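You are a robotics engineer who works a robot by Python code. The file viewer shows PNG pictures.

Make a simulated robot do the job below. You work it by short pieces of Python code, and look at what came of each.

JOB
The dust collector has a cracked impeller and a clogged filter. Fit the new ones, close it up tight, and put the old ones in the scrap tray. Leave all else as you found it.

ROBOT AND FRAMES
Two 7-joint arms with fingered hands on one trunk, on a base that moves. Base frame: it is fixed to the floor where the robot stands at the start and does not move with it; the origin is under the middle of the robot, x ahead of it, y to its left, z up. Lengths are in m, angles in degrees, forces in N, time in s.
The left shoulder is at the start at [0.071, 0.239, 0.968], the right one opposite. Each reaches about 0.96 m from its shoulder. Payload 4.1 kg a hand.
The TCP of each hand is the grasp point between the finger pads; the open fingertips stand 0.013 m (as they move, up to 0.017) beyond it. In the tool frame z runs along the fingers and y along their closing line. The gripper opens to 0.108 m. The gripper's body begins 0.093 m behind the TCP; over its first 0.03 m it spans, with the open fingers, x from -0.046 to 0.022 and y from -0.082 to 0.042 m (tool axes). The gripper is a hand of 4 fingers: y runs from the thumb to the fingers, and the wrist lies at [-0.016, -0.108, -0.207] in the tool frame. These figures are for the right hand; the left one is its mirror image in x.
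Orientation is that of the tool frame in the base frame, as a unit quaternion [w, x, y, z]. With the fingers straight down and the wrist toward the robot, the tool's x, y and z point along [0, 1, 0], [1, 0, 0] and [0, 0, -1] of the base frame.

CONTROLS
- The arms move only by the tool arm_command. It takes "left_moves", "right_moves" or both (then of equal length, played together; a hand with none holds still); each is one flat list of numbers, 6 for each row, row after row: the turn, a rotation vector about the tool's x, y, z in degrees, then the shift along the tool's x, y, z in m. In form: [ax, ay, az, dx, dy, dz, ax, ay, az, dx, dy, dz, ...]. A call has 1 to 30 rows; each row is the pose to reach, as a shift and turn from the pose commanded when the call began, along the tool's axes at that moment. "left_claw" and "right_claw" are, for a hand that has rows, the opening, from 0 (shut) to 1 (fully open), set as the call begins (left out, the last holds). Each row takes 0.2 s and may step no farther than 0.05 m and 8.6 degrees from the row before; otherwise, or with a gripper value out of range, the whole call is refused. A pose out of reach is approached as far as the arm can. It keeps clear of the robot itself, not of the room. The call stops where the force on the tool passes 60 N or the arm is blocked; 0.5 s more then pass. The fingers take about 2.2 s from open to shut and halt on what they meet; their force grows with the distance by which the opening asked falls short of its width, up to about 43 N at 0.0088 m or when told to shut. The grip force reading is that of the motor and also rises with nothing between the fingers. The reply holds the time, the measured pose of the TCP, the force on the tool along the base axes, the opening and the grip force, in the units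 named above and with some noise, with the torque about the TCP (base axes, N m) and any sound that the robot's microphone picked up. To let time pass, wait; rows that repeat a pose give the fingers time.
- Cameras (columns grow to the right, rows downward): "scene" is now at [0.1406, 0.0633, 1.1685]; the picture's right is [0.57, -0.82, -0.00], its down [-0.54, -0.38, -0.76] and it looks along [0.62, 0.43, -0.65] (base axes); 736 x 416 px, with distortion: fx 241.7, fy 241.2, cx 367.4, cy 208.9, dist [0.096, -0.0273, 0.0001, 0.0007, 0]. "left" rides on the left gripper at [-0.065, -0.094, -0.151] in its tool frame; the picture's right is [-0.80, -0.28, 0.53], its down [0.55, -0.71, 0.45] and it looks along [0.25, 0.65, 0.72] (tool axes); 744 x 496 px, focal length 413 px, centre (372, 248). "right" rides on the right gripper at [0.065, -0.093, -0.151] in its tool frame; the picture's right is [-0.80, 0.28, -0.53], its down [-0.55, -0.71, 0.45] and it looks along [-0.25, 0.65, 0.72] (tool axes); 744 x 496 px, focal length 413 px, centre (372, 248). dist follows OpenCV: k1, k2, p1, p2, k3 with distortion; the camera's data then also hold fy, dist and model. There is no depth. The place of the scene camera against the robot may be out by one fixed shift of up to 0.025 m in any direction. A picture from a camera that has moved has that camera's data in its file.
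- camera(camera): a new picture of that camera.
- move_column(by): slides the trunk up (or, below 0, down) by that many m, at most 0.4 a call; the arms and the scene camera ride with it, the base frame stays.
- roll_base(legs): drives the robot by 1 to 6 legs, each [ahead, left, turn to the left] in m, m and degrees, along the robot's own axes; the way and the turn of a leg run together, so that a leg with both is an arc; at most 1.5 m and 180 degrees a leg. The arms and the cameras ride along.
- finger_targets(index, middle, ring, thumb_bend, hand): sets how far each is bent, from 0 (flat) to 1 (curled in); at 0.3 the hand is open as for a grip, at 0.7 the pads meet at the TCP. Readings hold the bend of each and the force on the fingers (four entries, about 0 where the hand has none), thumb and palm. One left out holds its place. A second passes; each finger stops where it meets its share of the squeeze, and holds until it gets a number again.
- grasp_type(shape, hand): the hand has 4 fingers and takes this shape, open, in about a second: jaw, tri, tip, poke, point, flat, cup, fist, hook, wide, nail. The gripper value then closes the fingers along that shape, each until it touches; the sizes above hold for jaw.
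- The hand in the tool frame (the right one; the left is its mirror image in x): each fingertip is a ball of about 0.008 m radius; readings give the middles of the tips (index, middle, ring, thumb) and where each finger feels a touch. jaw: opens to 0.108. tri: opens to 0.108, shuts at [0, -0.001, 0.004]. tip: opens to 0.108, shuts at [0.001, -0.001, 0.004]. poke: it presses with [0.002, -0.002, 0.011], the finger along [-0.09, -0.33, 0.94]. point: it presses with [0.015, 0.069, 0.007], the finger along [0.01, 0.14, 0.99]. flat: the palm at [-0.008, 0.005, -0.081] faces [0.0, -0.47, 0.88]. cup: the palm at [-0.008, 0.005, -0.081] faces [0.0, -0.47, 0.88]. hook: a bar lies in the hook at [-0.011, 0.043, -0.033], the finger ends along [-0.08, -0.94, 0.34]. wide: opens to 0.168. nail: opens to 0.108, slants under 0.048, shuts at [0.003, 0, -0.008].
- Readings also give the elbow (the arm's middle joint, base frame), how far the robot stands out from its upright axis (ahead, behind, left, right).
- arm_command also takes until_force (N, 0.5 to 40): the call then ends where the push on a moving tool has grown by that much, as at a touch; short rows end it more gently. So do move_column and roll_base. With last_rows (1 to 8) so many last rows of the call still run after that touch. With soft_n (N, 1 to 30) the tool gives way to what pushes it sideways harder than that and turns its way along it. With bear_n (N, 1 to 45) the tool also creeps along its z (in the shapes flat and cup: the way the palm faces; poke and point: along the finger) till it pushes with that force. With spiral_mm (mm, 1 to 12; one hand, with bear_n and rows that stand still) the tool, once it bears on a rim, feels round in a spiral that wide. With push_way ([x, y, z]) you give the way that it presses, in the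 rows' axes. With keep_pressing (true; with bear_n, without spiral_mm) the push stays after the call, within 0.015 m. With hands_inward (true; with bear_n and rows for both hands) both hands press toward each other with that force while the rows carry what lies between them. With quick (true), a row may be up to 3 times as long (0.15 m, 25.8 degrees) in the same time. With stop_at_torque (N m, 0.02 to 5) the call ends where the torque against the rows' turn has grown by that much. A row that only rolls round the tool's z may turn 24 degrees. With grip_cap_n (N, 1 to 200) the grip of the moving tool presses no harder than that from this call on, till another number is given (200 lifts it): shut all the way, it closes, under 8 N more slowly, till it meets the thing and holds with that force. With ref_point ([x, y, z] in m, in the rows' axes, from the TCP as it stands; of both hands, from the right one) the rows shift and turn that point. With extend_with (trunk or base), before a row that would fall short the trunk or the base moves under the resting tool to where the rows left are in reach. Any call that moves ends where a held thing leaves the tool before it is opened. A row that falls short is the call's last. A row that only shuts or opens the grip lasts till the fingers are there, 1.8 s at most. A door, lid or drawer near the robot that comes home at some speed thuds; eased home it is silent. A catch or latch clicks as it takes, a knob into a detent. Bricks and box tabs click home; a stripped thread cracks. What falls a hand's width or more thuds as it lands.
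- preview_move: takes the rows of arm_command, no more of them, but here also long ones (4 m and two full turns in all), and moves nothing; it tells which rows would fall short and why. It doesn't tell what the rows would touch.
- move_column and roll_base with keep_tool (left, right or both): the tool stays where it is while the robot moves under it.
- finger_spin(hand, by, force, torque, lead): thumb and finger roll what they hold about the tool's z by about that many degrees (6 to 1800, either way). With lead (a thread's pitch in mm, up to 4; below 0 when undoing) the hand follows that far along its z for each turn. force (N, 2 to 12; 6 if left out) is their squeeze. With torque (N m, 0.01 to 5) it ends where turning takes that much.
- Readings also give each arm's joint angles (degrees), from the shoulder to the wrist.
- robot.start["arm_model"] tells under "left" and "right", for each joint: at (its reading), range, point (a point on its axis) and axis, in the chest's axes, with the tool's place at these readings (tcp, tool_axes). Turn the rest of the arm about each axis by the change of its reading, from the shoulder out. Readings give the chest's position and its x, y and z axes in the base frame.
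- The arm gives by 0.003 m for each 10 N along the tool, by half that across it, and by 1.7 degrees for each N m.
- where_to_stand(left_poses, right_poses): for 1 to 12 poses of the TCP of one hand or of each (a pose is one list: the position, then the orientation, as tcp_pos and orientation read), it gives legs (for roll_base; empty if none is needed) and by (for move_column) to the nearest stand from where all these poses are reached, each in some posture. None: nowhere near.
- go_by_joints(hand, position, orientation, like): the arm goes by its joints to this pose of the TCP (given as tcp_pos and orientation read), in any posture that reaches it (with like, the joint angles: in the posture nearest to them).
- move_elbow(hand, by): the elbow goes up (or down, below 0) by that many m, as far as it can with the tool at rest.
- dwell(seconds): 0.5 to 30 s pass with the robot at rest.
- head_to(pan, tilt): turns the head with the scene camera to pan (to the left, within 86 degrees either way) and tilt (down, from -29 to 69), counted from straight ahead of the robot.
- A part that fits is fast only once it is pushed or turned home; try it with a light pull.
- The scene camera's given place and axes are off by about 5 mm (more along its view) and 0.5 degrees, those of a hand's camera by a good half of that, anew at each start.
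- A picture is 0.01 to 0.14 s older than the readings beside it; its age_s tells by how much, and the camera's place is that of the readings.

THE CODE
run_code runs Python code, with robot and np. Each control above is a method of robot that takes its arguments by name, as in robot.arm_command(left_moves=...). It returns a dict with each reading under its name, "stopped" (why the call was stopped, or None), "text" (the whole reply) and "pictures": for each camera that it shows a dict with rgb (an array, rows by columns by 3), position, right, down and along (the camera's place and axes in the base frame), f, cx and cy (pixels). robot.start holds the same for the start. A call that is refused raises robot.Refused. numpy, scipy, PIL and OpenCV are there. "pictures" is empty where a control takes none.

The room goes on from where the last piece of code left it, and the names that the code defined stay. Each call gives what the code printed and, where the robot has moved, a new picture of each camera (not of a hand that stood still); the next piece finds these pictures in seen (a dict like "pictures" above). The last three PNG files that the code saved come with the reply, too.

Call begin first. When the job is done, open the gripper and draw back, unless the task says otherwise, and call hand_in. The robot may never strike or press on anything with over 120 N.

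Request:
begin()

```text
The code runs in /workdir/runs/start0.
time: 0.0
left_tcp_pos: [0.455, 0.4903, 0.9695]
left_orientation: [0.0, 0.707, 0.707, -0.002]
left_wrist_force: [0.5, 0.1, 0.2]
left_torque: [-0.03, -0.02, 0.0]
left_grip_width: 0.1078
left_gripper_force: 0.1
left_shape: jaw
left_bend: [0.3, 0.3, 0.3, 0.3]
left_finger forces: [0.1, 0.0, 0.0, 0.0, 0.0, 0.1]
left_fingertips: [[-0.009, 0.0604, 0.0036], [0.0096, 0.0621, 0.0041], [0.0285, 0.0627, -0.0008], [0.0063, -0.0614, 0.0023]]
left_joint angles: [2.4, 86.1, 37.9, 128.2, 89.0, -94.6, 36.4]
left_elbow: [0.1006, 0.6227, 0.9632]
right_tcp_pos: [0.5613, 0.0319, 1.0468]
right_orientation: [-0.001, 0.707, 0.707, -0.002]
right_wrist_force: [0.9, 0.2, -0.1]
right_torque: [-0.02, 0.01, -0.04]
right_grip_width: 0.1079
right_gripper_force: 0.1
right_shape: jaw
right_bend: [0.3, 0.3, 0.3, 0.3]
right_finger forces: [0.0, 0.0, 0.0, 0.0, 0.0, 0.0]
right_fingertips: [[0.0087, 0.0605, 0.0042], [-0.0104, 0.0623, 0.0045], [-0.0281, 0.0619, 0.0001], [-0.0068, -0.0611, 0.0018]]
right_joint angles: [112.2, 40.9, -62.2, 89.6, -98.9, 98.4, -108.3]
right_elbow: [0.4191, -0.3099, 1.1806]
trunk travel left (down, up): [-0.475, 0.465]
robot x, y, heading: [0.0009, -0.0023, -0.1]
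stands out: [0.643, 0.289, 0.697, 0.377]
chest position: [0.0037, 0.0022, 0.9683]
chest axes: [[1.0, 0.0, -0.0032], [0.0, 1.0, -0.0019], [0.0032, 0.0019, 1.0]]
head pan, tilt: [35.1, 40.7]
at 0 s; pictures: scene, right, left
```

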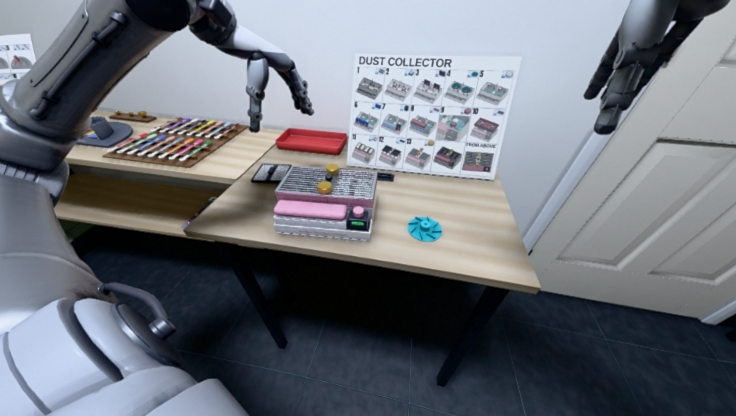

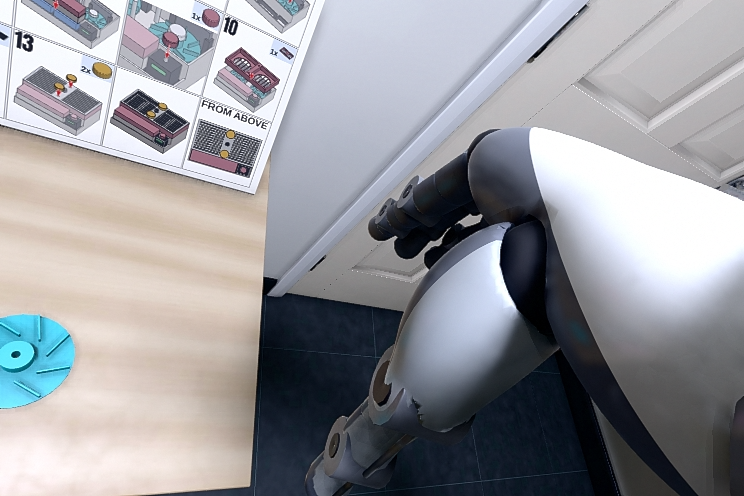

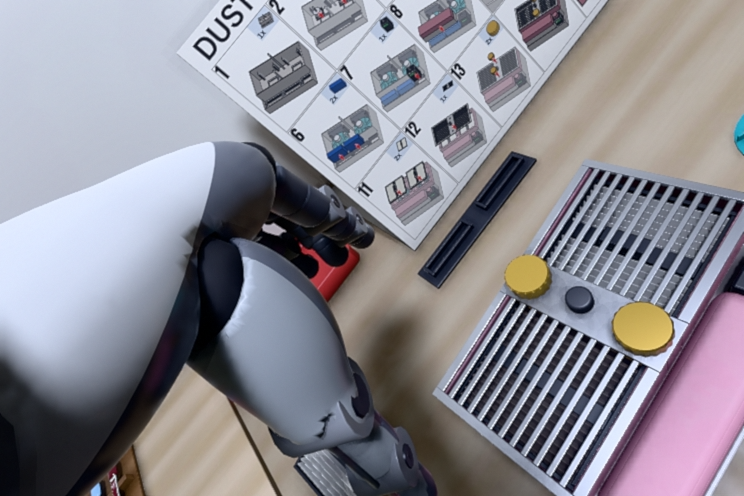

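```python
import cv2, json
from PIL import Image
print(robot.start.keys())
for k,p in robot.start['pictures'].items():
    print(k,{a:(b if a!='rgb' else b.shape) for a,b in p.items()})
print(robot.start['arm_model'])
def crop(p,x0,y0,x1,y1,s,name):
    im=p['rgb'] if isinstance(p,dict) else p
    im=im[y0:y1,x0:x1]
    im=cv2.resize(im,None,fx=s,fy=s,interpolation=cv2.INTER_CUBIC)
    Image.fromarray(im).save(name)
P=robot.start['pictures']
crop(P['scene'],230,40,550,300,4,'a.png')
crop(P['right'],0,0,340,210,4,'b.png')
crop(P['left'],170,0,620,260,3,'c.png')
```

```text
dict_keys(['stopped', 'text', 'time', 'left_tcp_pos', 'left_orientation', 'left_wrist_force', 'left_torque', 'left_grip_width', 'left_gripper_force', 'left_shape', 'left_bend', 'left_finger forces', 'left_fingertips', 'left_joint angles', 'left_elbow', 'right_tcp_pos', 'right_orientation', 'right_wrist_force', 'right_torque', 'right_grip_width', 'right_gripper_force', 'right_shape', 'right_bend', 'right_finger forces', 'right_fingertips', 'right_joint angles', 'right_elbow', 'trunk travel left (down, up)', 'robot x, y, heading', 'stands out', 'chest position', 'chest axes', 'head pan, tilt', 'pictures', 'arm_model'])
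scene {'position': array([0.1406, 0.0633, 1.1685]), 'right': array([ 5.747e-01, -8.184e-01, -3.000e-04]), 'down': array([-0.5359, -0.3761, -0.7559]), 'along': array([ 0.6185,  0.4345, -0.6547]), 'f': 241.7, 'cx': 367.4, 'cy': 208.9, 'fy': 241.2, 'dist': array([ 0.096 , -0.0273,  0.0001,  0.0007,  0.    ]), 'model': 'radial', 'age_s': 0.027, 'rgb': (416, 736, 3)}
right {'position': array([0.4683, 0.0958, 1.1981]), 'right': array([ 0.2838, -0.7974,  0.5325]), 'down': array([-0.7058, -0.5496, -0.447 ]), 'along': array([ 0.6491, -0.249 , -0.7188]), 'f': 412.6, 'cx': 372.0, 'cy': 248.0, 'age_s': 0.02, 'rgb': (496, 744, 3)}
left {'position': array([0.361 , 0.4239, 1.1197]), 'right': array([-0.2839, -0.7982, -0.5313]), 'down': array([-0.7053,  0.5493, -0.4482]), 'along': array([ 0.6496,  0.2474, -0.7189]), 'f': 412.6, 'cx': 372.0, 'cy': 248.0, 'age_s': 0.029, 'rgb': (496, 744, 3)}
{'left': {'at': [2.37, 86.11, 37.94, 128.22, 88.99, -94.61, 36.4], 'range': [[-66.0, 170.0], [-23.0, 147.0], [-147.0, 147.0], [2.0, 144.0], [-164.0, 164.0], [-115.0, 115.0], [-172.0, 172.0]], 'point': [[0.0669, 0.1638, 0.0008], [0.0678, 0.2374, 0.001], [0.0695, 0.352, -0.0065], [0.0976, 0.6203, -0.0037], [0.1751, 0.583, 0.0652], [0.3382, 0.5023, 0.212], [0.3715, 0.5024, 0.1682]], 'axis': [[0.001, -0.9548, -0.2974], [0.999, -0.0123, 0.0428], [-0.0151, -0.9977, 0.0655], [0.6472, -0.0597, -0.76], [-0.5894, 0.593, -0.5486], [-0.4719, -0.8039, -0.3619], [-0.6062, -0.0023, 0.7953]], 'slides': [False, False, False, False, False, False, False], 'tcp': [0.4476, 0.4867, 0.0056], 'tool_axes': [[-0.0001, 1.0, 0.0028], [1.0, 0.0001, 0.0054], [0.0054, 0.0028, -1.0]]}, 'right': {'at': [112.22, 40.93, -62.2, 89.63, -98.94, 98.41, -108.27], 'range': [[-66.0, 170.0], [-23.0, 147.0], [-147.0, 147.0], [2.0, 144.0], [-164.0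, 164.0], [-115.0, 115.0], [-172.0, 172.0]], 'point': [[0.0669, -0.1675, 0.0002], [0.0869, -0.2323, 0.0288], [0.1841, -0.2649, 0.0807], [0.4156, -0.3111, 0.2113], [0.459, -0.2211, 0.258], [0.4452, 0.0101, 0.2894], [0.4785, 0.0103, 0.2457]], 'axis': [[-0.0009, -0.9559, 0.2937], [0.3809, -0.2719, -0.8837], [0.846, -0.2832, 0.4518], [-0.511, -0.1884, 0.8387], [0.1578, 0.9385, 0.307], [-0.7553, 0.315, -0.5747], [0.6062, 0.0024, -0.7953]], 'slides': [False, False, False, False, False, False, False], 'tcp': [0.5545, 0.0269, 0.0831], 'tool_axes': [[-0.0002, 1.0, 0.0028], [1.0, 0.0001, 0.0054], [0.0054, 0.0028, -1.0]]}}
at 0 s; pictures: a.png, b.png, c.png
```

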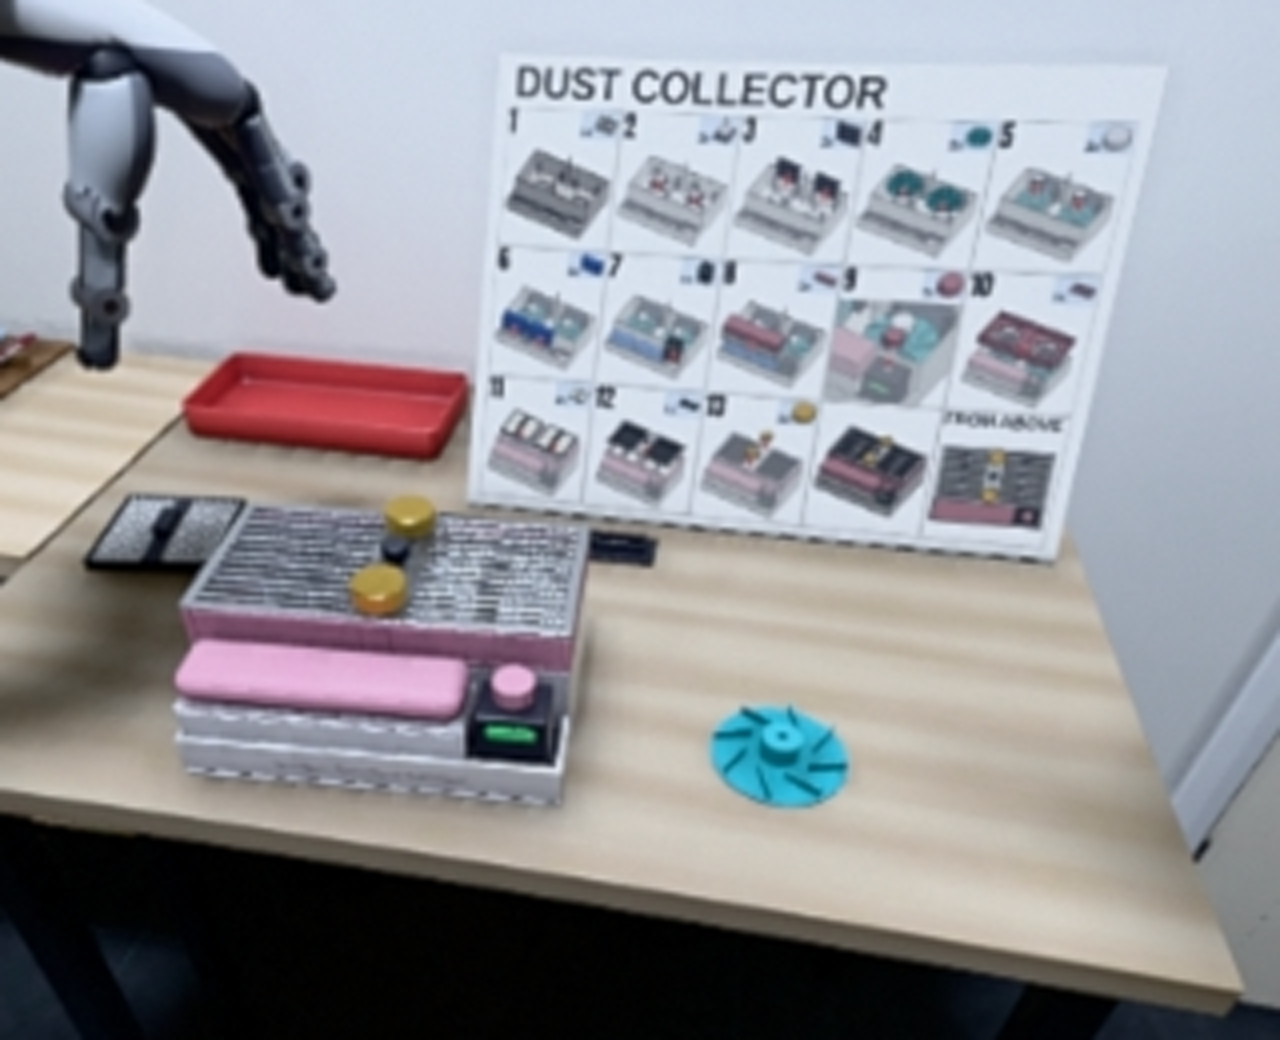

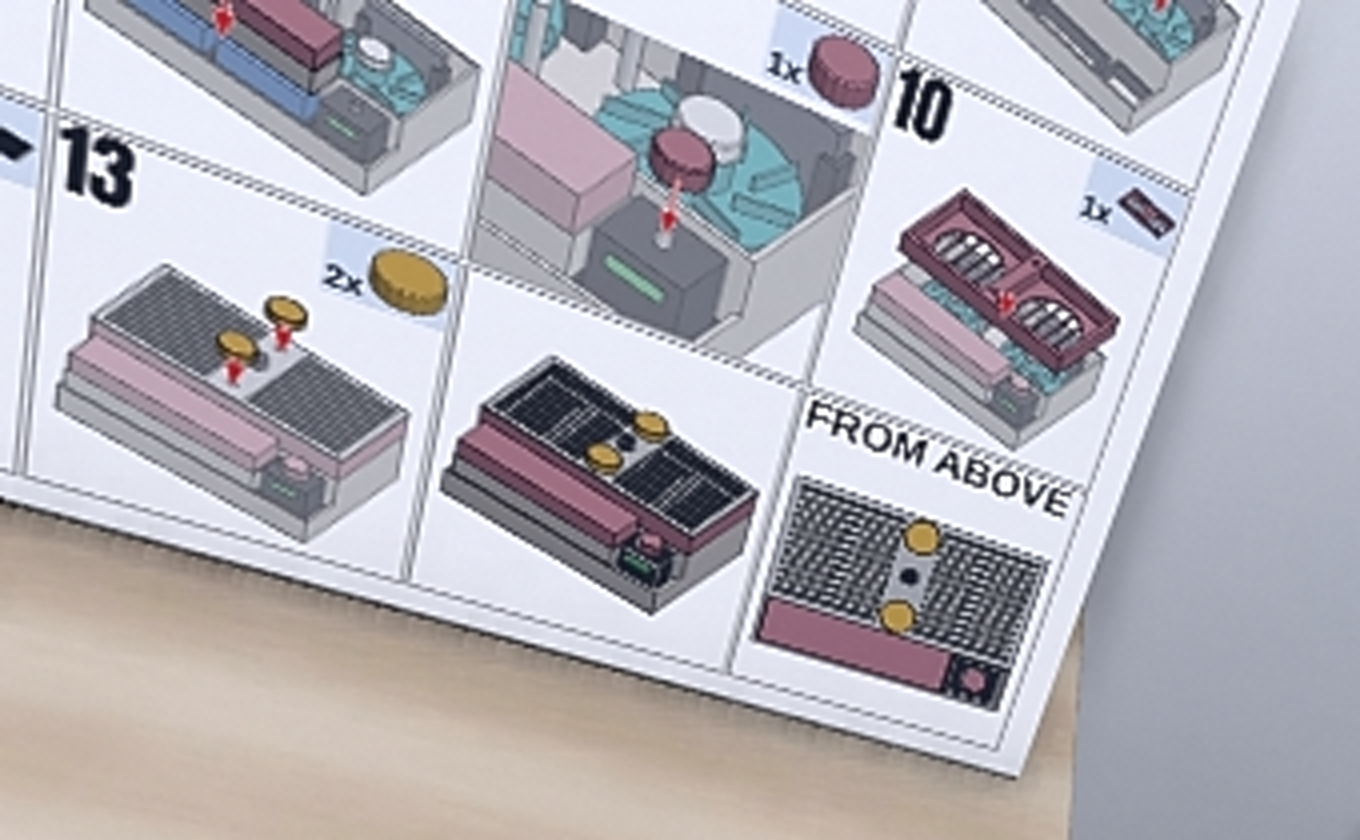

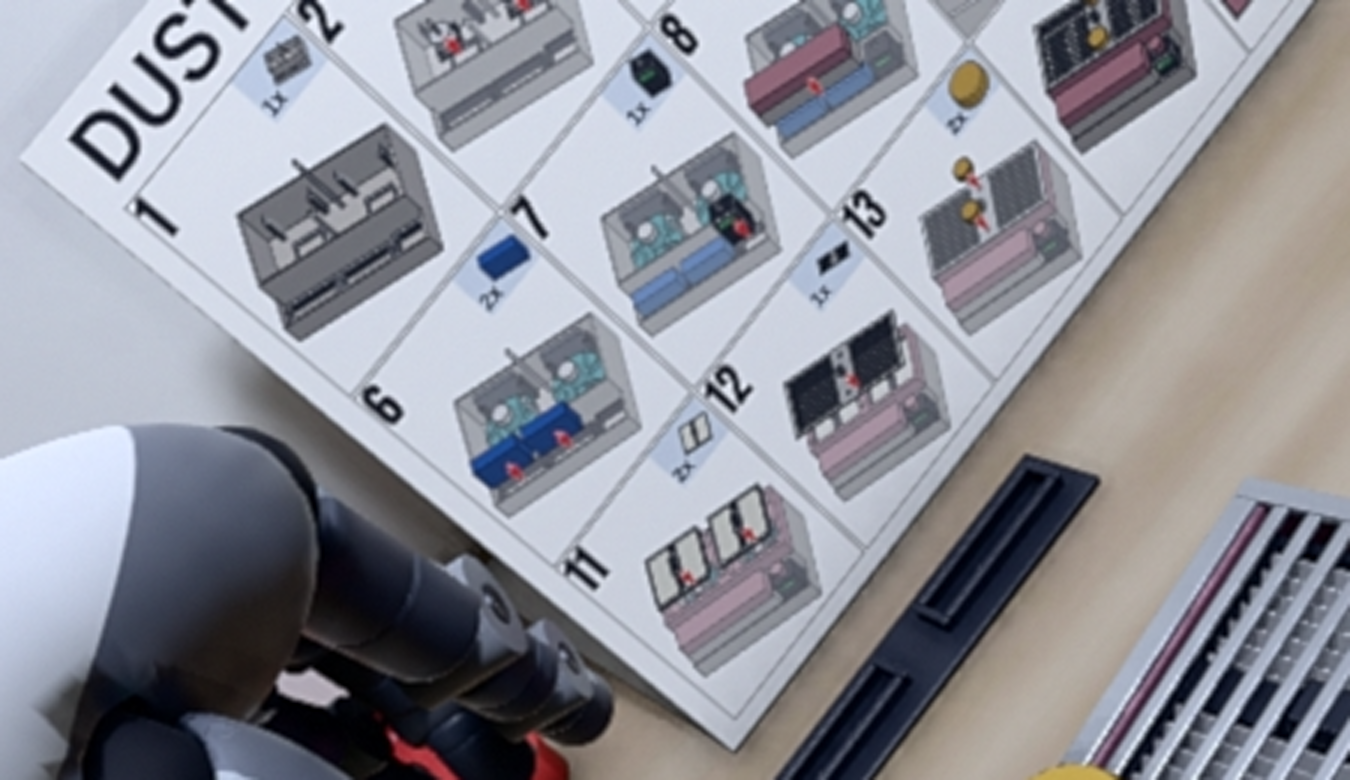

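```python
from scipy.spatial.transform import Rotation as Rot
np.set_printoptions(precision=4,suppress=True,linewidth=160)
def ray(p,u,v):
    if 'dist' in p and p.get('dist') is not None and np.any(np.array(p['dist'])!=0):
        K=np.array([[p['f'],0,p['cx']],[0,p.get('fy',p['f']),p['cy']],[0,0,1]])
        x,y=cv2.undistortPointsIter(np.array([[[u,v]]],float),K,np.array(p['dist'],float),None,None,(3,100,1e-9))[0,0]
    else:
        x=(u-p['cx'])/p['f']; y=(v-p['cy'])/p['f']
    d=np.array(p['along'])+x*np.array(p['right'])+y*np.array(p['down'])
    return np.array(p['position'],float),d/np.linalg.norm(d)
def onz(p,u,v,z):
    o,d=ray(p,u,v); return o+d*(z-o[2])/d[2]
def proj(p,X):
    X=np.atleast_2d(X)-np.array(p['position'])
    x=X@np.array(p['right']); y=X@np.array(p['down']); z=X@np.array(p['along'])
    x=x/z;y=y/z
    if 'dist' in p and p.get('dist') is not None:
        k1,k2,p1,p2,k3=p['dist']; r2=x*x+y*y; s=1+k1*r2+k2*r2*r2+k3*r2**3
        x,y=x*s+2*p1*x*y+p2*(r2+2*x*x), y*s+p1*(r2+2*y*y)+2*p2*x*y
    return np.squeeze(np.stack([p['cx']+p['f']*x,p['cy']+p.get('fy',p['f'])*y],-1))
def tri(obs):
    A=np.zeros((3,3));b=np.zeros(3);R=[]
    for p,u,v in obs:
        o,d=ray(p,u,v);M=np.eye(3)-np.outer(d,d);A+=M;b+=M@o;R.append((o,M))
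    X=np.linalg.solve(A,b)
    return X,[round(float(np.linalg.norm(M@(X-o))),4) for o,M in R]
S,L,R_=P['scene'],P['left'],P['right']
print('nut far',tri([(S,332.5,168),(L,527,273)]))
print('nut near',tri([(S,324.6,185.5),(L,643,326)]))
print('knob',tri([(S,328.8,177),(L,579,298)]))
print('imp hub',tri([(S,425.5,224.5),(R_,15,354)]))
print('sheet BR',tri([(S,494.5,180.5),(R_,255,194)]))
print('sheet BL',tri([(S,347.3,165.5),(L,415,250)]))
print('sheet TL',tri([(S,355,53.5),(L,177,53)]))
print('table FR',tri([(S,540.5,288),(R_,251,486)]))
print('grille BR',tri([(S,377.5,171),(L,584,160)]))
```

```text
nut far (array([0.4981, 0.4177, 0.865 ]), [0.0024, 0.0024])
nut near (array([0.4355, 0.3847, 0.8649]), [0.0018, 0.0018])
knob (array([0.4671, 0.4015, 0.863 ]), [0.0021, 0.0021])
imp hub (array([0.5404, 0.1875, 0.7793]), [0.0051, 0.0051])
sheet BR (array([0.811 , 0.1122, 0.7778]), [0.009, 0.009])
sheet BL (array([0.6422, 0.497 , 0.7728]), [0.0049, 0.0049])
sheet TL (array([0.7861, 0.5615, 1.0314]), [0.0089, 0.0089])
table FR (array([ 0.5311, -0.0422,  0.7535]), [0.0073, 0.0073])
grille BR (array([0.565 , 0.3362, 0.8489]), [0.0056, 0.0056])
at 0 s; pictures: none, as the robot has not moved
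```

```python
def ortho(p,z,c,half,res=0.001,yaw=0,grid=0.05,name=None):
    # image up = +x (rotated by yaw), image left = +y
    hx,hy=(half,half) if np.isscalar(half) else half
    nx=int(2*hx/res);ny=int(2*hy/res)
    a=hx-(np.arange(nx)+.5)*res; b=hy-(np.arange(ny)+.5)*res
    A,B=np.meshgrid(a,b,indexing='ij')
    cs,sn=np.cos(np.radians(yaw)),np.sin(np.radians(yaw))
    X=np.stack([c[0]+A*cs-B*sn,c[1]+A*sn+B*cs,np.full_like(A,z)],-1).reshape(-1,3)
    uv=proj(p,X).reshape(nx,ny,2).astype(np.float32)
    zz=((X-p['position'])@p['along']).reshape(nx,ny)
    uv[zz<0.01]=-10
    im=cv2.remap(p['rgb'],uv[...,0],uv[...,1],cv2.INTER_CUBIC)
    if grid:
        im=im.copy(); ov=im.copy()
        for k in range(-int(hx/grid),int(hx/grid)+1):
            r=int(round((hx-k*grid)/res-.5)); cv2.line(ov,(0,r),(ny,r),(255,255,0) if k else (255,0,0),1)
            cv2.putText(im,f'{k*grid*1000:.0f}',(2,r-2),0,0.4,(255,0,0),1);cv2.putText(ov,f'{k*grid*1000:.0f}',(2,r-2),0,0.4,(255,0,0),1)
        for k in range(-int(hy/grid),int(hy/grid)+1):
            r=int(round((hy-k*grid)/res-.5)); cv2.line(ov,(r,0),(r,nx),(255,255,0) if k else (255,0,0),1)
            cv2.putText(im,f'{k*grid*1000:.0f}',(r+2,12),0,0.4,(255,0,0),1);cv2.putText(ov,f'{k*grid*1000:.0f}',(r+2,12),0,0.4,(255,0,0),1)
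        im=cv2.addWeighted(im,0.65,ov,0.35,0)
    if name: Image.fromarray(im).save(name)
    return im
ortho(S,0.765,(0.5,0.4),(0.5,0.6),0.001,grid=0.1,name='a.png')
for n,uv in dict(FR=(540.5,288),FL=(185,230),BR=(498,173),BL=(283,133),trayFL=(277,148),trayFR=(339,155),filtFL=(252,182)).items():
    print(n,onz(S,*uv,0.765))
```

```text
FR [ 0.5223 -0.0467  0.765 ]
FL [0.229 0.623 0.765]
BR [0.8795 0.1066 0.765 ]
BL [0.7031 0.8599 0.765 ]
trayFL [0.6073 0.7795 0.765 ]
trayFR [0.6964 0.5721 0.765 ]
filtFL [0.4285 0.6692 0.765 ]
at 0 s; pictures: a.png
```

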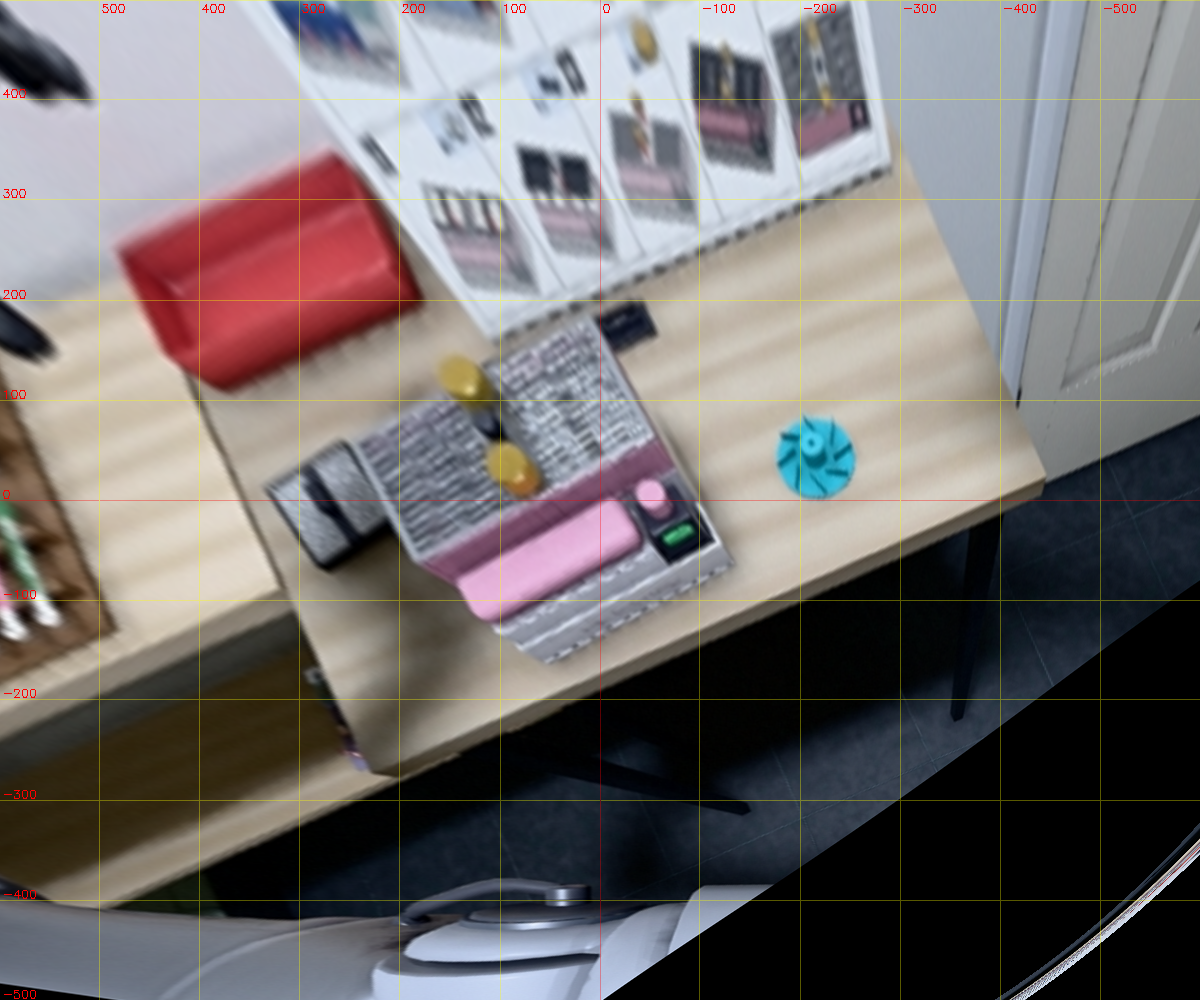

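```python
ims=[]
for pan,tilt in [(80,55),(0,65),(-60,50),(25,30)]:
    r=robot.head_to(pan=pan,tilt=tilt)
    p=r['pictures'].get('scene') or robot.camera(camera='scene')['pictures']['scene']
    ims.append(p['rgb'])
print(r['text'])
Image.fromarray(np.vstack([np.hstack(ims[:2]),np.hstack(ims[2:])])).save('a.png')
```

```text
time: 7.1
left_tcp_pos: [0.4545, 0.4901, 0.9692]
left_orientation: [0.0, 0.707, 0.707, -0.002]
left_wrist_force: [-0.8, 0.6, -0.2]
left_torque: [-0.03, 0.01, 0.01]
left_grip_width: 0.1078
left_gripper_force: 0.2
left_shape: jaw
left_bend: [0.3, 0.3, 0.3, 0.3]
left_finger forces: [0.0, 0.0, 0.1, 0.0, 0.0, 0.0]
left_fingertips: [[-0.009, 0.0604, 0.0036], [0.0096, 0.0621, 0.0041], [0.0285, 0.0627, -0.0008], [0.0063, -0.0614, 0.0023]]
left_joint angles: [2.3, 86.1, 38.0, 128.3, 89.1, -94.7, 36.4]
left_elbow: [0.1028, 0.621, 0.9643]
right_tcp_pos: [0.5613, 0.0317, 1.047]
right_orientation: [-0.001, 0.707, 0.707, -0.002]
right_wrist_force: [-0.3, 0.0, 0.0]
right_torque: [0.0, 0.01, 0.02]
right_grip_width: 0.1079
right_gripper_force: 0.0
right_shape: jaw
right_bend: [0.3, 0.3, 0.3, 0.3]
right_finger forces: [0.1, 0.0, 0.0, 0.0, 0.0, 0.0]
right_fingertips: [[0.0087, 0.0605, 0.0042], [-0.0104, 0.0623, 0.0045], [-0.0281, 0.0619, 0.0001], [-0.0068, -0.0611, 0.0018]]
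right_joint angles: [112.2, 40.9, -62.2, 89.6, -98.9, 98.5, -108.4]
right_elbow: [0.4191, -0.3099, 1.1806]
trunk travel left (down, up): [-0.475, 0.465]
robot x, y, heading: [0.0009, -0.0023, -0.1]
stands out: [0.643, 0.289, 0.697, 0.377]
chest position: [0.0037, 0.0022, 0.9683]
chest axes: [[1.0, 0.0, -0.0032], [0.0, 1.0, -0.0019], [0.0032, 0.0019, 1.0]]
head pan, tilt: [24.9, 30.0]
at 7 s; pictures: scene, a.png
```

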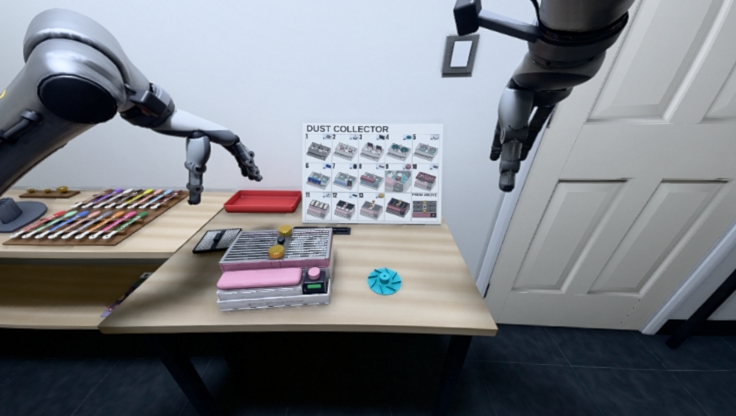

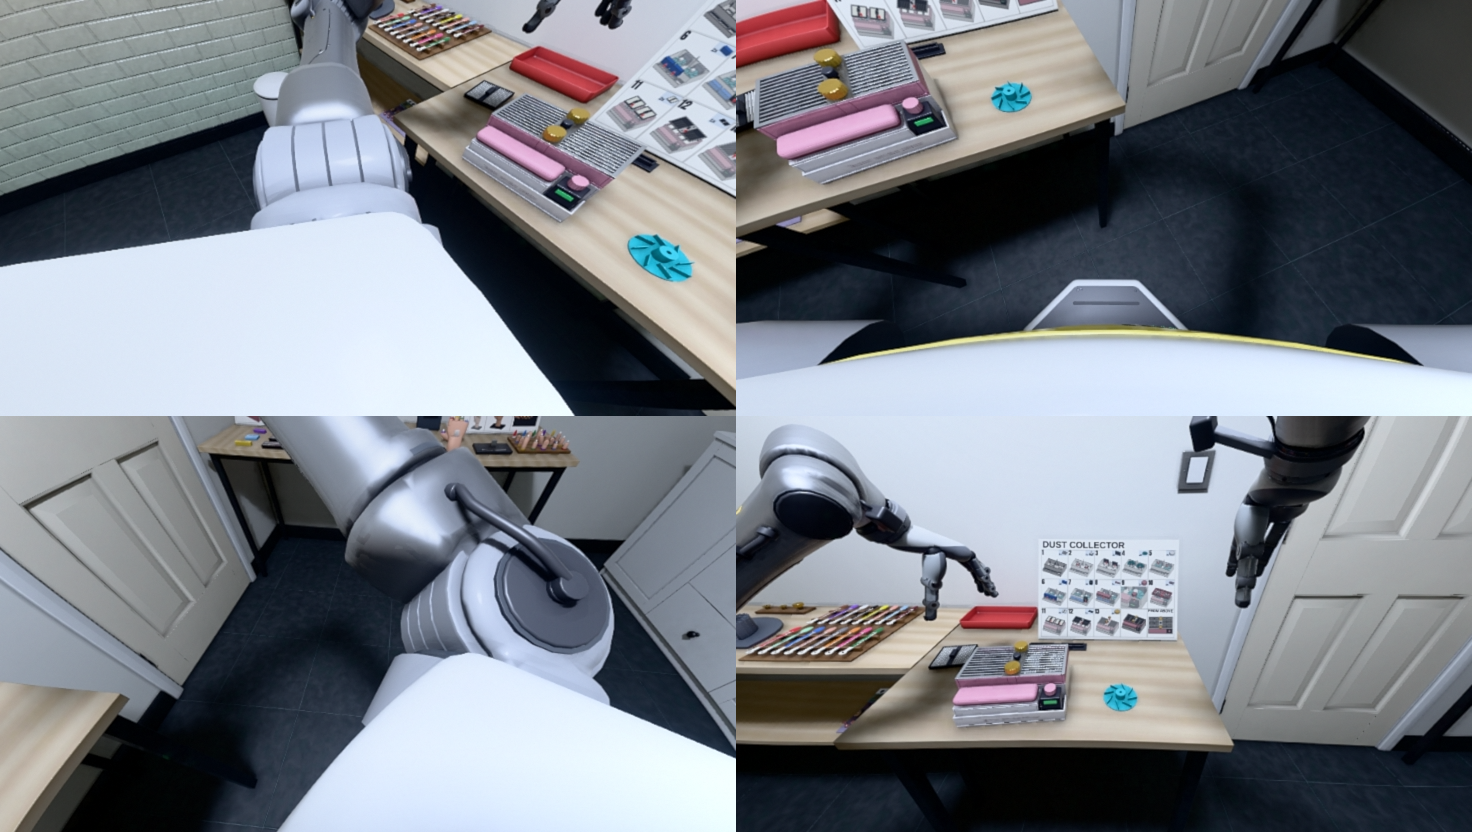

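```python
YAW=23.6
RW=Rot.from_euler('z',-YAW,degrees=True).as_matrix()   # base -> work frame
def toW(p):
    q=dict(p)
    for k in ('position','right','down','along'): q[k]=RW@np.array(p[k],float)
    return q
last={}
def upd(r):
    last.update({k:v for k,v in r.items() if k!='pictures'}); return r
def pose(h,r=None):
    r=r or last
    q=r[h+'_orientation']
    return RW@np.array(r[h+'_tcp_pos']), RW@Rot.from_quat([q[1],q[2],q[3],q[0]]).as_matrix()
def force(h,r=None):
    r=r or last
    return RW@np.array(r[h+'_wrist_force'])
def pic(n):
    r=upd(robot.camera(camera=n)); return toW(r['pictures'][n])
R0=np.array([[0,1,0],[1,0,0],[0,0,-1.]]).T
def Rd(yaw=0,pitch=0,roll=0):
    # fingers down, wrist to robot; pitch>0 swings the fingers forward (away), yaw about z
    return Rot.from_euler('z',yaw,degrees=True).as_matrix()@Rot.from_euler('y',-pitch,degrees=True).as_matrix()@Rot.from_euler('x',roll,degrees=True).as_matrix()@R0
def ypr(R):
    e=Rot.from_matrix(R@R0.T).as_euler('ZYX',degrees=True); return np.array([e[0],-e[1],e[2]])
def st(h):
    p,R=pose(h)
    print(h,'t',last['time'],'p',p,'ypr',ypr(R).round(1),'F',force(h).round(1),'T',(RW@np.array(last[h+'_torque'])).round(2),'w',last[h+'_grip_width'],'gf',last[h+'_gripper_force'],'ff',last[h+'_finger forces'],'stop',last.get('stopped'))
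r=upd(robot.move_column(by=0.15))
r=upd(robot.roll_base(legs=[[0,0,YAW],[0.0,0.15,0]]))
r=upd(robot.head_to(pan=0,tilt=45))
print(r['text'])
st('left');st('right')
```

```text
time: 14.2
left_tcp_pos: [0.1584, 0.77, 1.1194]
left_orientation: [0.001, 0.547, 0.837, -0.001]
left_wrist_force: [-0.5, -0.7, 0.6]
left_torque: [0.03, 0.03, 0.01]
left_grip_width: 0.1078
left_gripper_force: 0.1
left_shape: jaw
left_bend: [0.3, 0.3, 0.3, 0.3]
left_finger forces: [0.0, 0.1, 0.1, 0.0, 0.0, 0.1]
left_fingertips: [[-0.009, 0.0604, 0.0036], [0.0096, 0.0621, 0.0041], [0.0285, 0.0627, -0.0008], [0.0063, -0.0614, 0.0023]]
left_joint angles: [2.4, 86.2, 38.0, 128.2, 89.2, -94.7, 36.4]
left_elbow: [-0.2178, 0.7461, 1.1144]
right_tcp_pos: [0.4419, 0.391, 1.197]
right_orientation: [-0.001, 0.547, 0.837, -0.002]
right_wrist_force: [-0.1, -0.5, -0.6]
right_torque: [-0.02, 0.01, 0.03]
right_grip_width: 0.1079
right_gripper_force: 0.1
right_shape: jaw
right_bend: [0.3, 0.3, 0.3, 0.3]
right_finger forces: [0.0, 0.0, 0.0, 0.0, 0.0, 0.0]
right_fingertips: [[0.0087, 0.0605, 0.0042], [-0.0104, 0.0623, 0.0045], [-0.0281, 0.0619, 0.0001], [-0.0068, -0.0611, 0.0018]]
right_joint angles: [112.3, 40.9, -62.1, 89.6, -98.9, 98.5, -108.4]
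right_elbow: [0.4477, 0.022, 1.3283]
trunk travel left (down, up): [-0.624, 0.316]
robot x, y, heading: [-0.0633, 0.1346, 23.6]
stands out: [0.643, 0.289, 0.698, 0.377]
chest position: [-0.0581, 0.1414, 1.1177]
chest axes: [[0.9158, 0.4017, -0.0032], [-0.4017, 0.9158, -0.0019], [0.0022, 0.0031, 1.0]]
head pan, tilt: [0.0, 45.0]
left t 14.2 p [0.4534 0.6422 1.1194] ypr [ 0.1 -0.  -0.2] F [-0.7 -0.4  0.6] T [0.04 0.02 0.01] w 0.1078 gf 0.1 ff [0.0, 0.1, 0.1, 0.0, 0.0, 0.1] stop None
right t 14.2 p [0.5615 0.1814 1.197 ] ypr [ 0.1 -0.3 -0. ] F [-0.3 -0.4 -0.6] T [-0.01  0.02  0.03] w 0.1079 gf 0.1 ff [0.0, 0.0, 0.0, 0.0, 0.0, 0.0] stop None
at 14 s; pictures: scene, right, left
```

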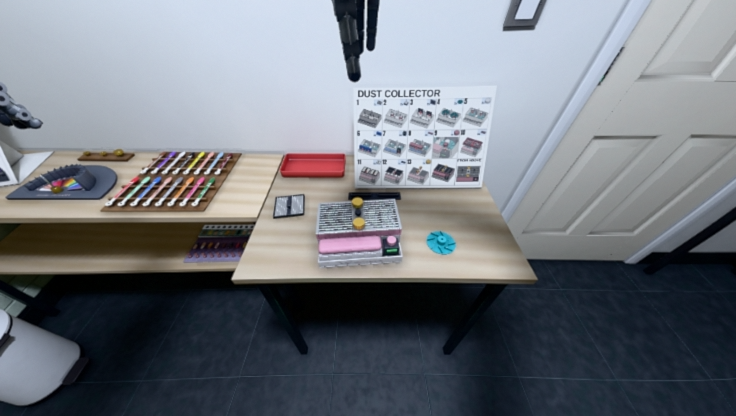

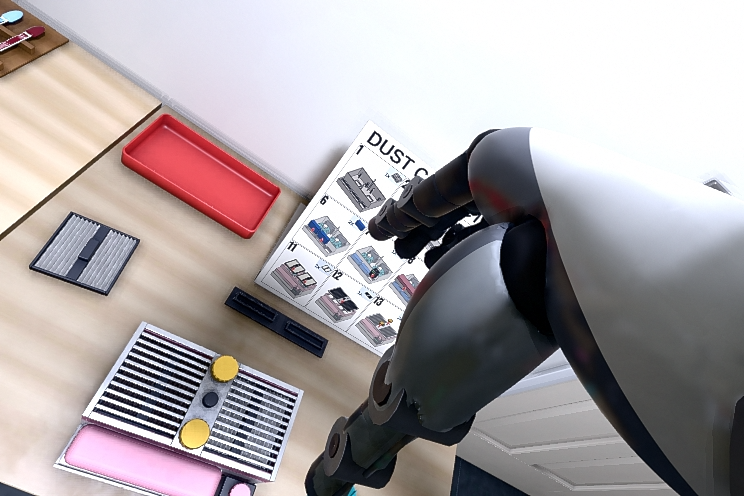

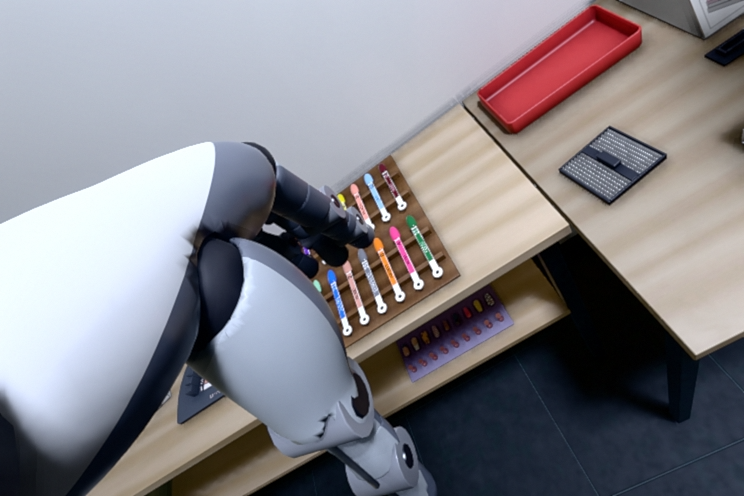

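```python
def rows_to(h,targets,step=0.035,astep=7.0,start=None):
    p0,Rr=start or pose(h)
    rows=[];pp,Rp=p0,Rr
    for (p1,R1) in targets:
        p1=np.array(p1,float); R1=Rp if R1 is None else R1
        rv=Rot.from_matrix(Rp.T@R1).as_rotvec()
        n=max(1,int(np.ceil(max(np.linalg.norm(p1-pp)/step,np.degrees(np.linalg.norm(rv))/astep))))
        for i in range(1,n+1):
            p=pp+(p1-pp)*i/n; R=Rp@Rot.from_rotvec(rv*i/n).as_matrix()
            rows.append((p,R))
        pp,Rp=p1,R1
    return rows
def flat(rows,p0,Rr):
    out=[]
    for p,R in rows:
        out+=list(np.degrees(Rot.from_matrix(Rr.T@R).as_rotvec()))+list(Rr.T@(p-p0))
    return [float(x) for x in out]
def path(h,targets,claw=None,step=0.035,astep=7.0,hold=0,quiet=False,**kw):
    rows=rows_to(h,targets,step,astep); rows+= [rows[-1]]*hold
    while rows:
        ch,rows=rows[:30],rows[30:]
        a={h+'_moves':flat(ch,*pose(h))}
        if claw is not None: a[h+'_claw']=float(claw)
        r=upd(robot.arm_command(**a,**kw))
        if r['stopped']: break
    if not quiet: st(h)
    return r
def mv(h,p,R=None,**kw): return path(h,[(p,R)],**kw)
def prev(h,targets):
    r=robot.preview_move(**{h+'_moves':flat([(np.array(p,float),R) for p,R in targets],*pose(h))}); print(r['text'])
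def rel(h,d,n=1,claw=None,hold=0,quiet=False,yaw=0,**kw):
    p0,Rr=pose(h); d=np.array(d,float)
    rows=[(p0+d*i/n,Rot.from_euler('z',yaw*i/n,degrees=True).as_matrix()@Rr) for i in range(1,n+1)]; rows+=[rows[-1]]*hold
    a={h+'_moves':flat(rows,p0,Rr)}
    if claw is not None: a[h+'_claw']=float(claw)
    r=upd(robot.arm_command(**a,**kw))
    if not quiet: st(h)
    return r
def save(p,name,s=1):
    im=p['rgb'] if isinstance(p,dict) else p
    if s!=1: im=cv2.resize(im,None,fx=s,fy=s,interpolation=cv2.INTER_CUBIC)
    Image.fromarray(im).save(name)
S1,R1,L1=[toW(seen[k]) for k in ('scene','right','left')]
S0,L0,Rr0=toW(S),toW(L),toW(R_)
print('sheet TL',tri([(L0,177,53),(R1,369,120)]))
print('sheet BL',tri([(L0,415,250),(R1,255,282)]))
print('nut far',tri([(L0,527,273),(R1,225,367)]))
print('nut near',tri([(L0,643,326),(R1,195,432)]))
print('knob',tri([(L0,579,298),(R1,210,399)]))
print('stand BL',tri([(L0,418,273),(R1,235,288)]))
prev('right',[((0.6,-0.13,1.0),Rd(0,25))])
```

```text
sheet TL (array([0.9533, 0.2031, 1.0208]), [0.0028, 0.0028])
sheet BL (array([0.8105, 0.199 , 0.739 ]), [0.0011, 0.0011])
nut far (array([0.6311, 0.1842, 0.85  ]), [0.0031, 0.0031])
nut near (array([0.5522, 0.1831, 0.8774]), [0.0027, 0.0027])
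knob (array([0.591 , 0.1829, 0.8584]), [0.0024, 0.0024])
stand BL (array([0.7761, 0.2206, 0.7524]), [0.0016, 0.0016])
every row is in reach
right fingertips at the last pose, as now bent (base frame): [[0.65, 0.151, 1.024], [0.659, 0.134, 1.024], [0.664, 0.116, 1.028], [0.555, 0.091, 0.974]]
at 14 s; pictures: scene
```

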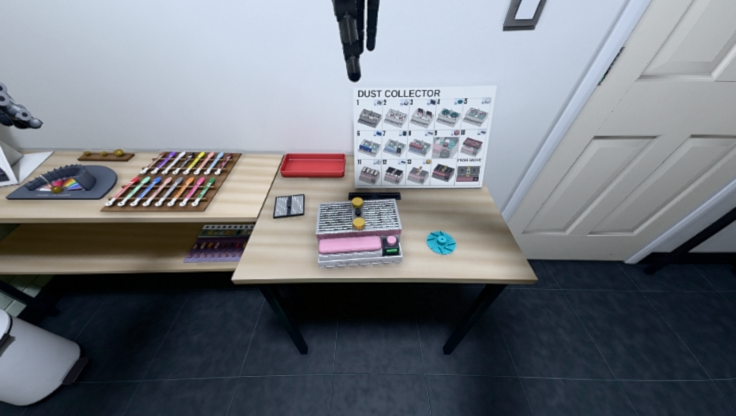

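```python
def rect(p,quad,W,H,name=None):
    M=cv2.getPerspectiveTransform(np.float32(quad),np.float32([[0,0],[W,0],[W,H],[0,H]]))
    im=cv2.warpPerspective(p['rgb'],M,(W,H),flags=cv2.INTER_CUBIC)
    if name: Image.fromarray(im).save(name)
    return im
def upright(p,target,fov=40,n=1000,name=None,asp=0.75,up=(0,0,1)):
    # re-render as a level camera that looks at target
    o=np.array(p['position']); a=np.array(target,float)-o; a/=np.linalg.norm(a)
    r=np.cross(a,up); r/=np.linalg.norm(r); d=np.cross(a,r)
    f=n/2/np.tan(np.radians(fov/2)); m=int(n*asp)
    U,V=np.meshgrid(np.arange(n)-n/2,np.arange(m)-m/2)
    X=o+a+U[...,None]/f*r+V[...,None]/f*d
    uv=proj(p,X.reshape(-1,3)).reshape(m,n,2).astype(np.float32)
    im=cv2.remap(p['rgb'],uv[...,0],uv[...,1],cv2.INTER_CUBIC)
    if name: Image.fromarray(im).save(name)
    return dict(position=o,right=r,down=d,along=a,f=f,cx=n/2,cy=m/2,rgb=im)
mv('right',(0.70,-0.09,1.0),Rd(0,20))
p=pic('right'); A1=p
upright(p,(0.89,0.05,0.9),60,1400,'a.png');
```

```text
right t 17.4 p [ 0.698  -0.0911  1.0028] ypr [ 0.4 20.1 -0.4] F [-0.1  0.3 -0.3] T [ 0.    0.   -0.02] w 0.1079 gf 0.2 ff [0.0, 0.0, 0.0, 0.1, 0.0, 0.0] stop None
at 17 s; pictures: scene, right, a.png
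```

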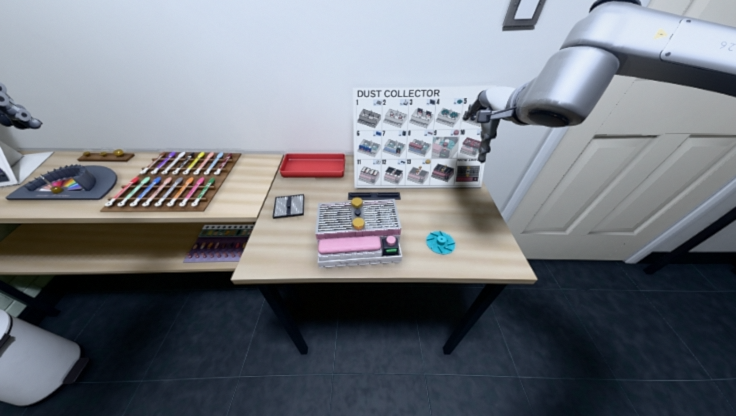

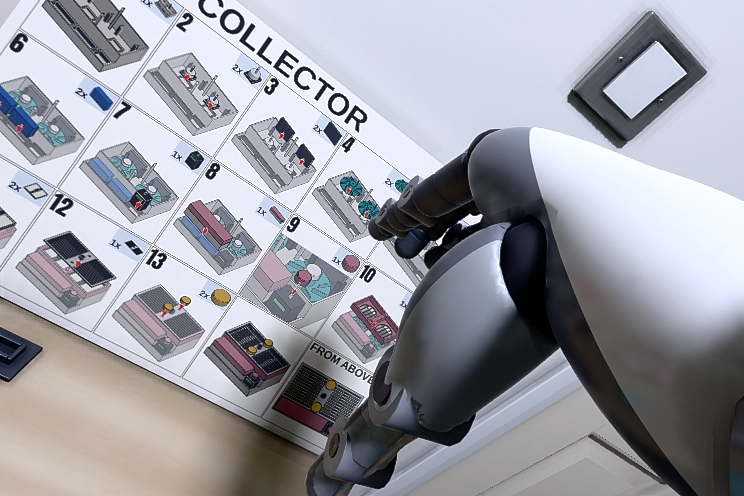

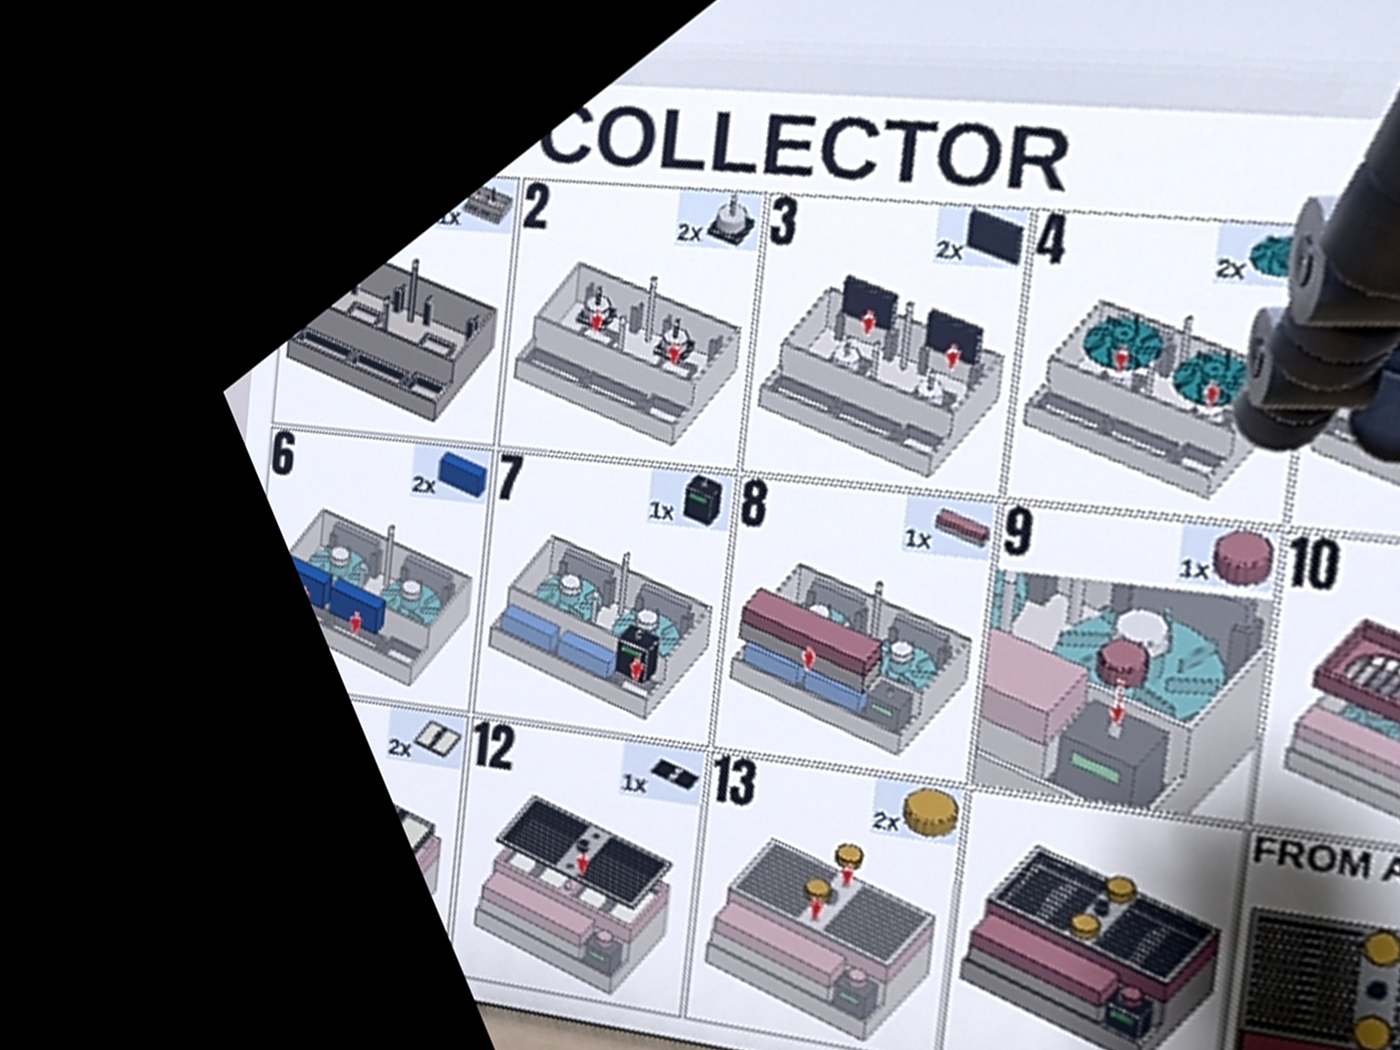

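```python
mv('right',(0.76,-0.21,1.0),Rd(0,10))
p=pic('right'); A2=p
upright(p,(0.89,-0.12,0.9),60,1400,'a.png');
mv('right',(0.74,0.06,0.92),Rd(0,0))
p=pic('right'); A3=p
upright(p,(0.84,0.14,0.82),50,1200,'b.png');
```

```text
right t 19.3 p [ 0.7611 -0.21    0.9994] ypr [-0.1 10.2  0.3] F [-0.8  0.2  0.4] T [0.02 0.01 0.  ] w 0.1079 gf 0.0 ff [0.1, 0.0, 0.1, 0.0, 0.0, 0.0] stop None
right t 22.0 p [0.741  0.0614 0.9199] ypr [ 0.1  0.2 -0. ] F [ 0.4 -0.8  0.1] T [-0.03  0.01  0.01] w 0.1079 gf 0.1 ff [0.1, 0.0, 0.0, 0.1, 0.0, 0.0] stop None
at 22 s; pictures: scene, right, a.png, b.png
```

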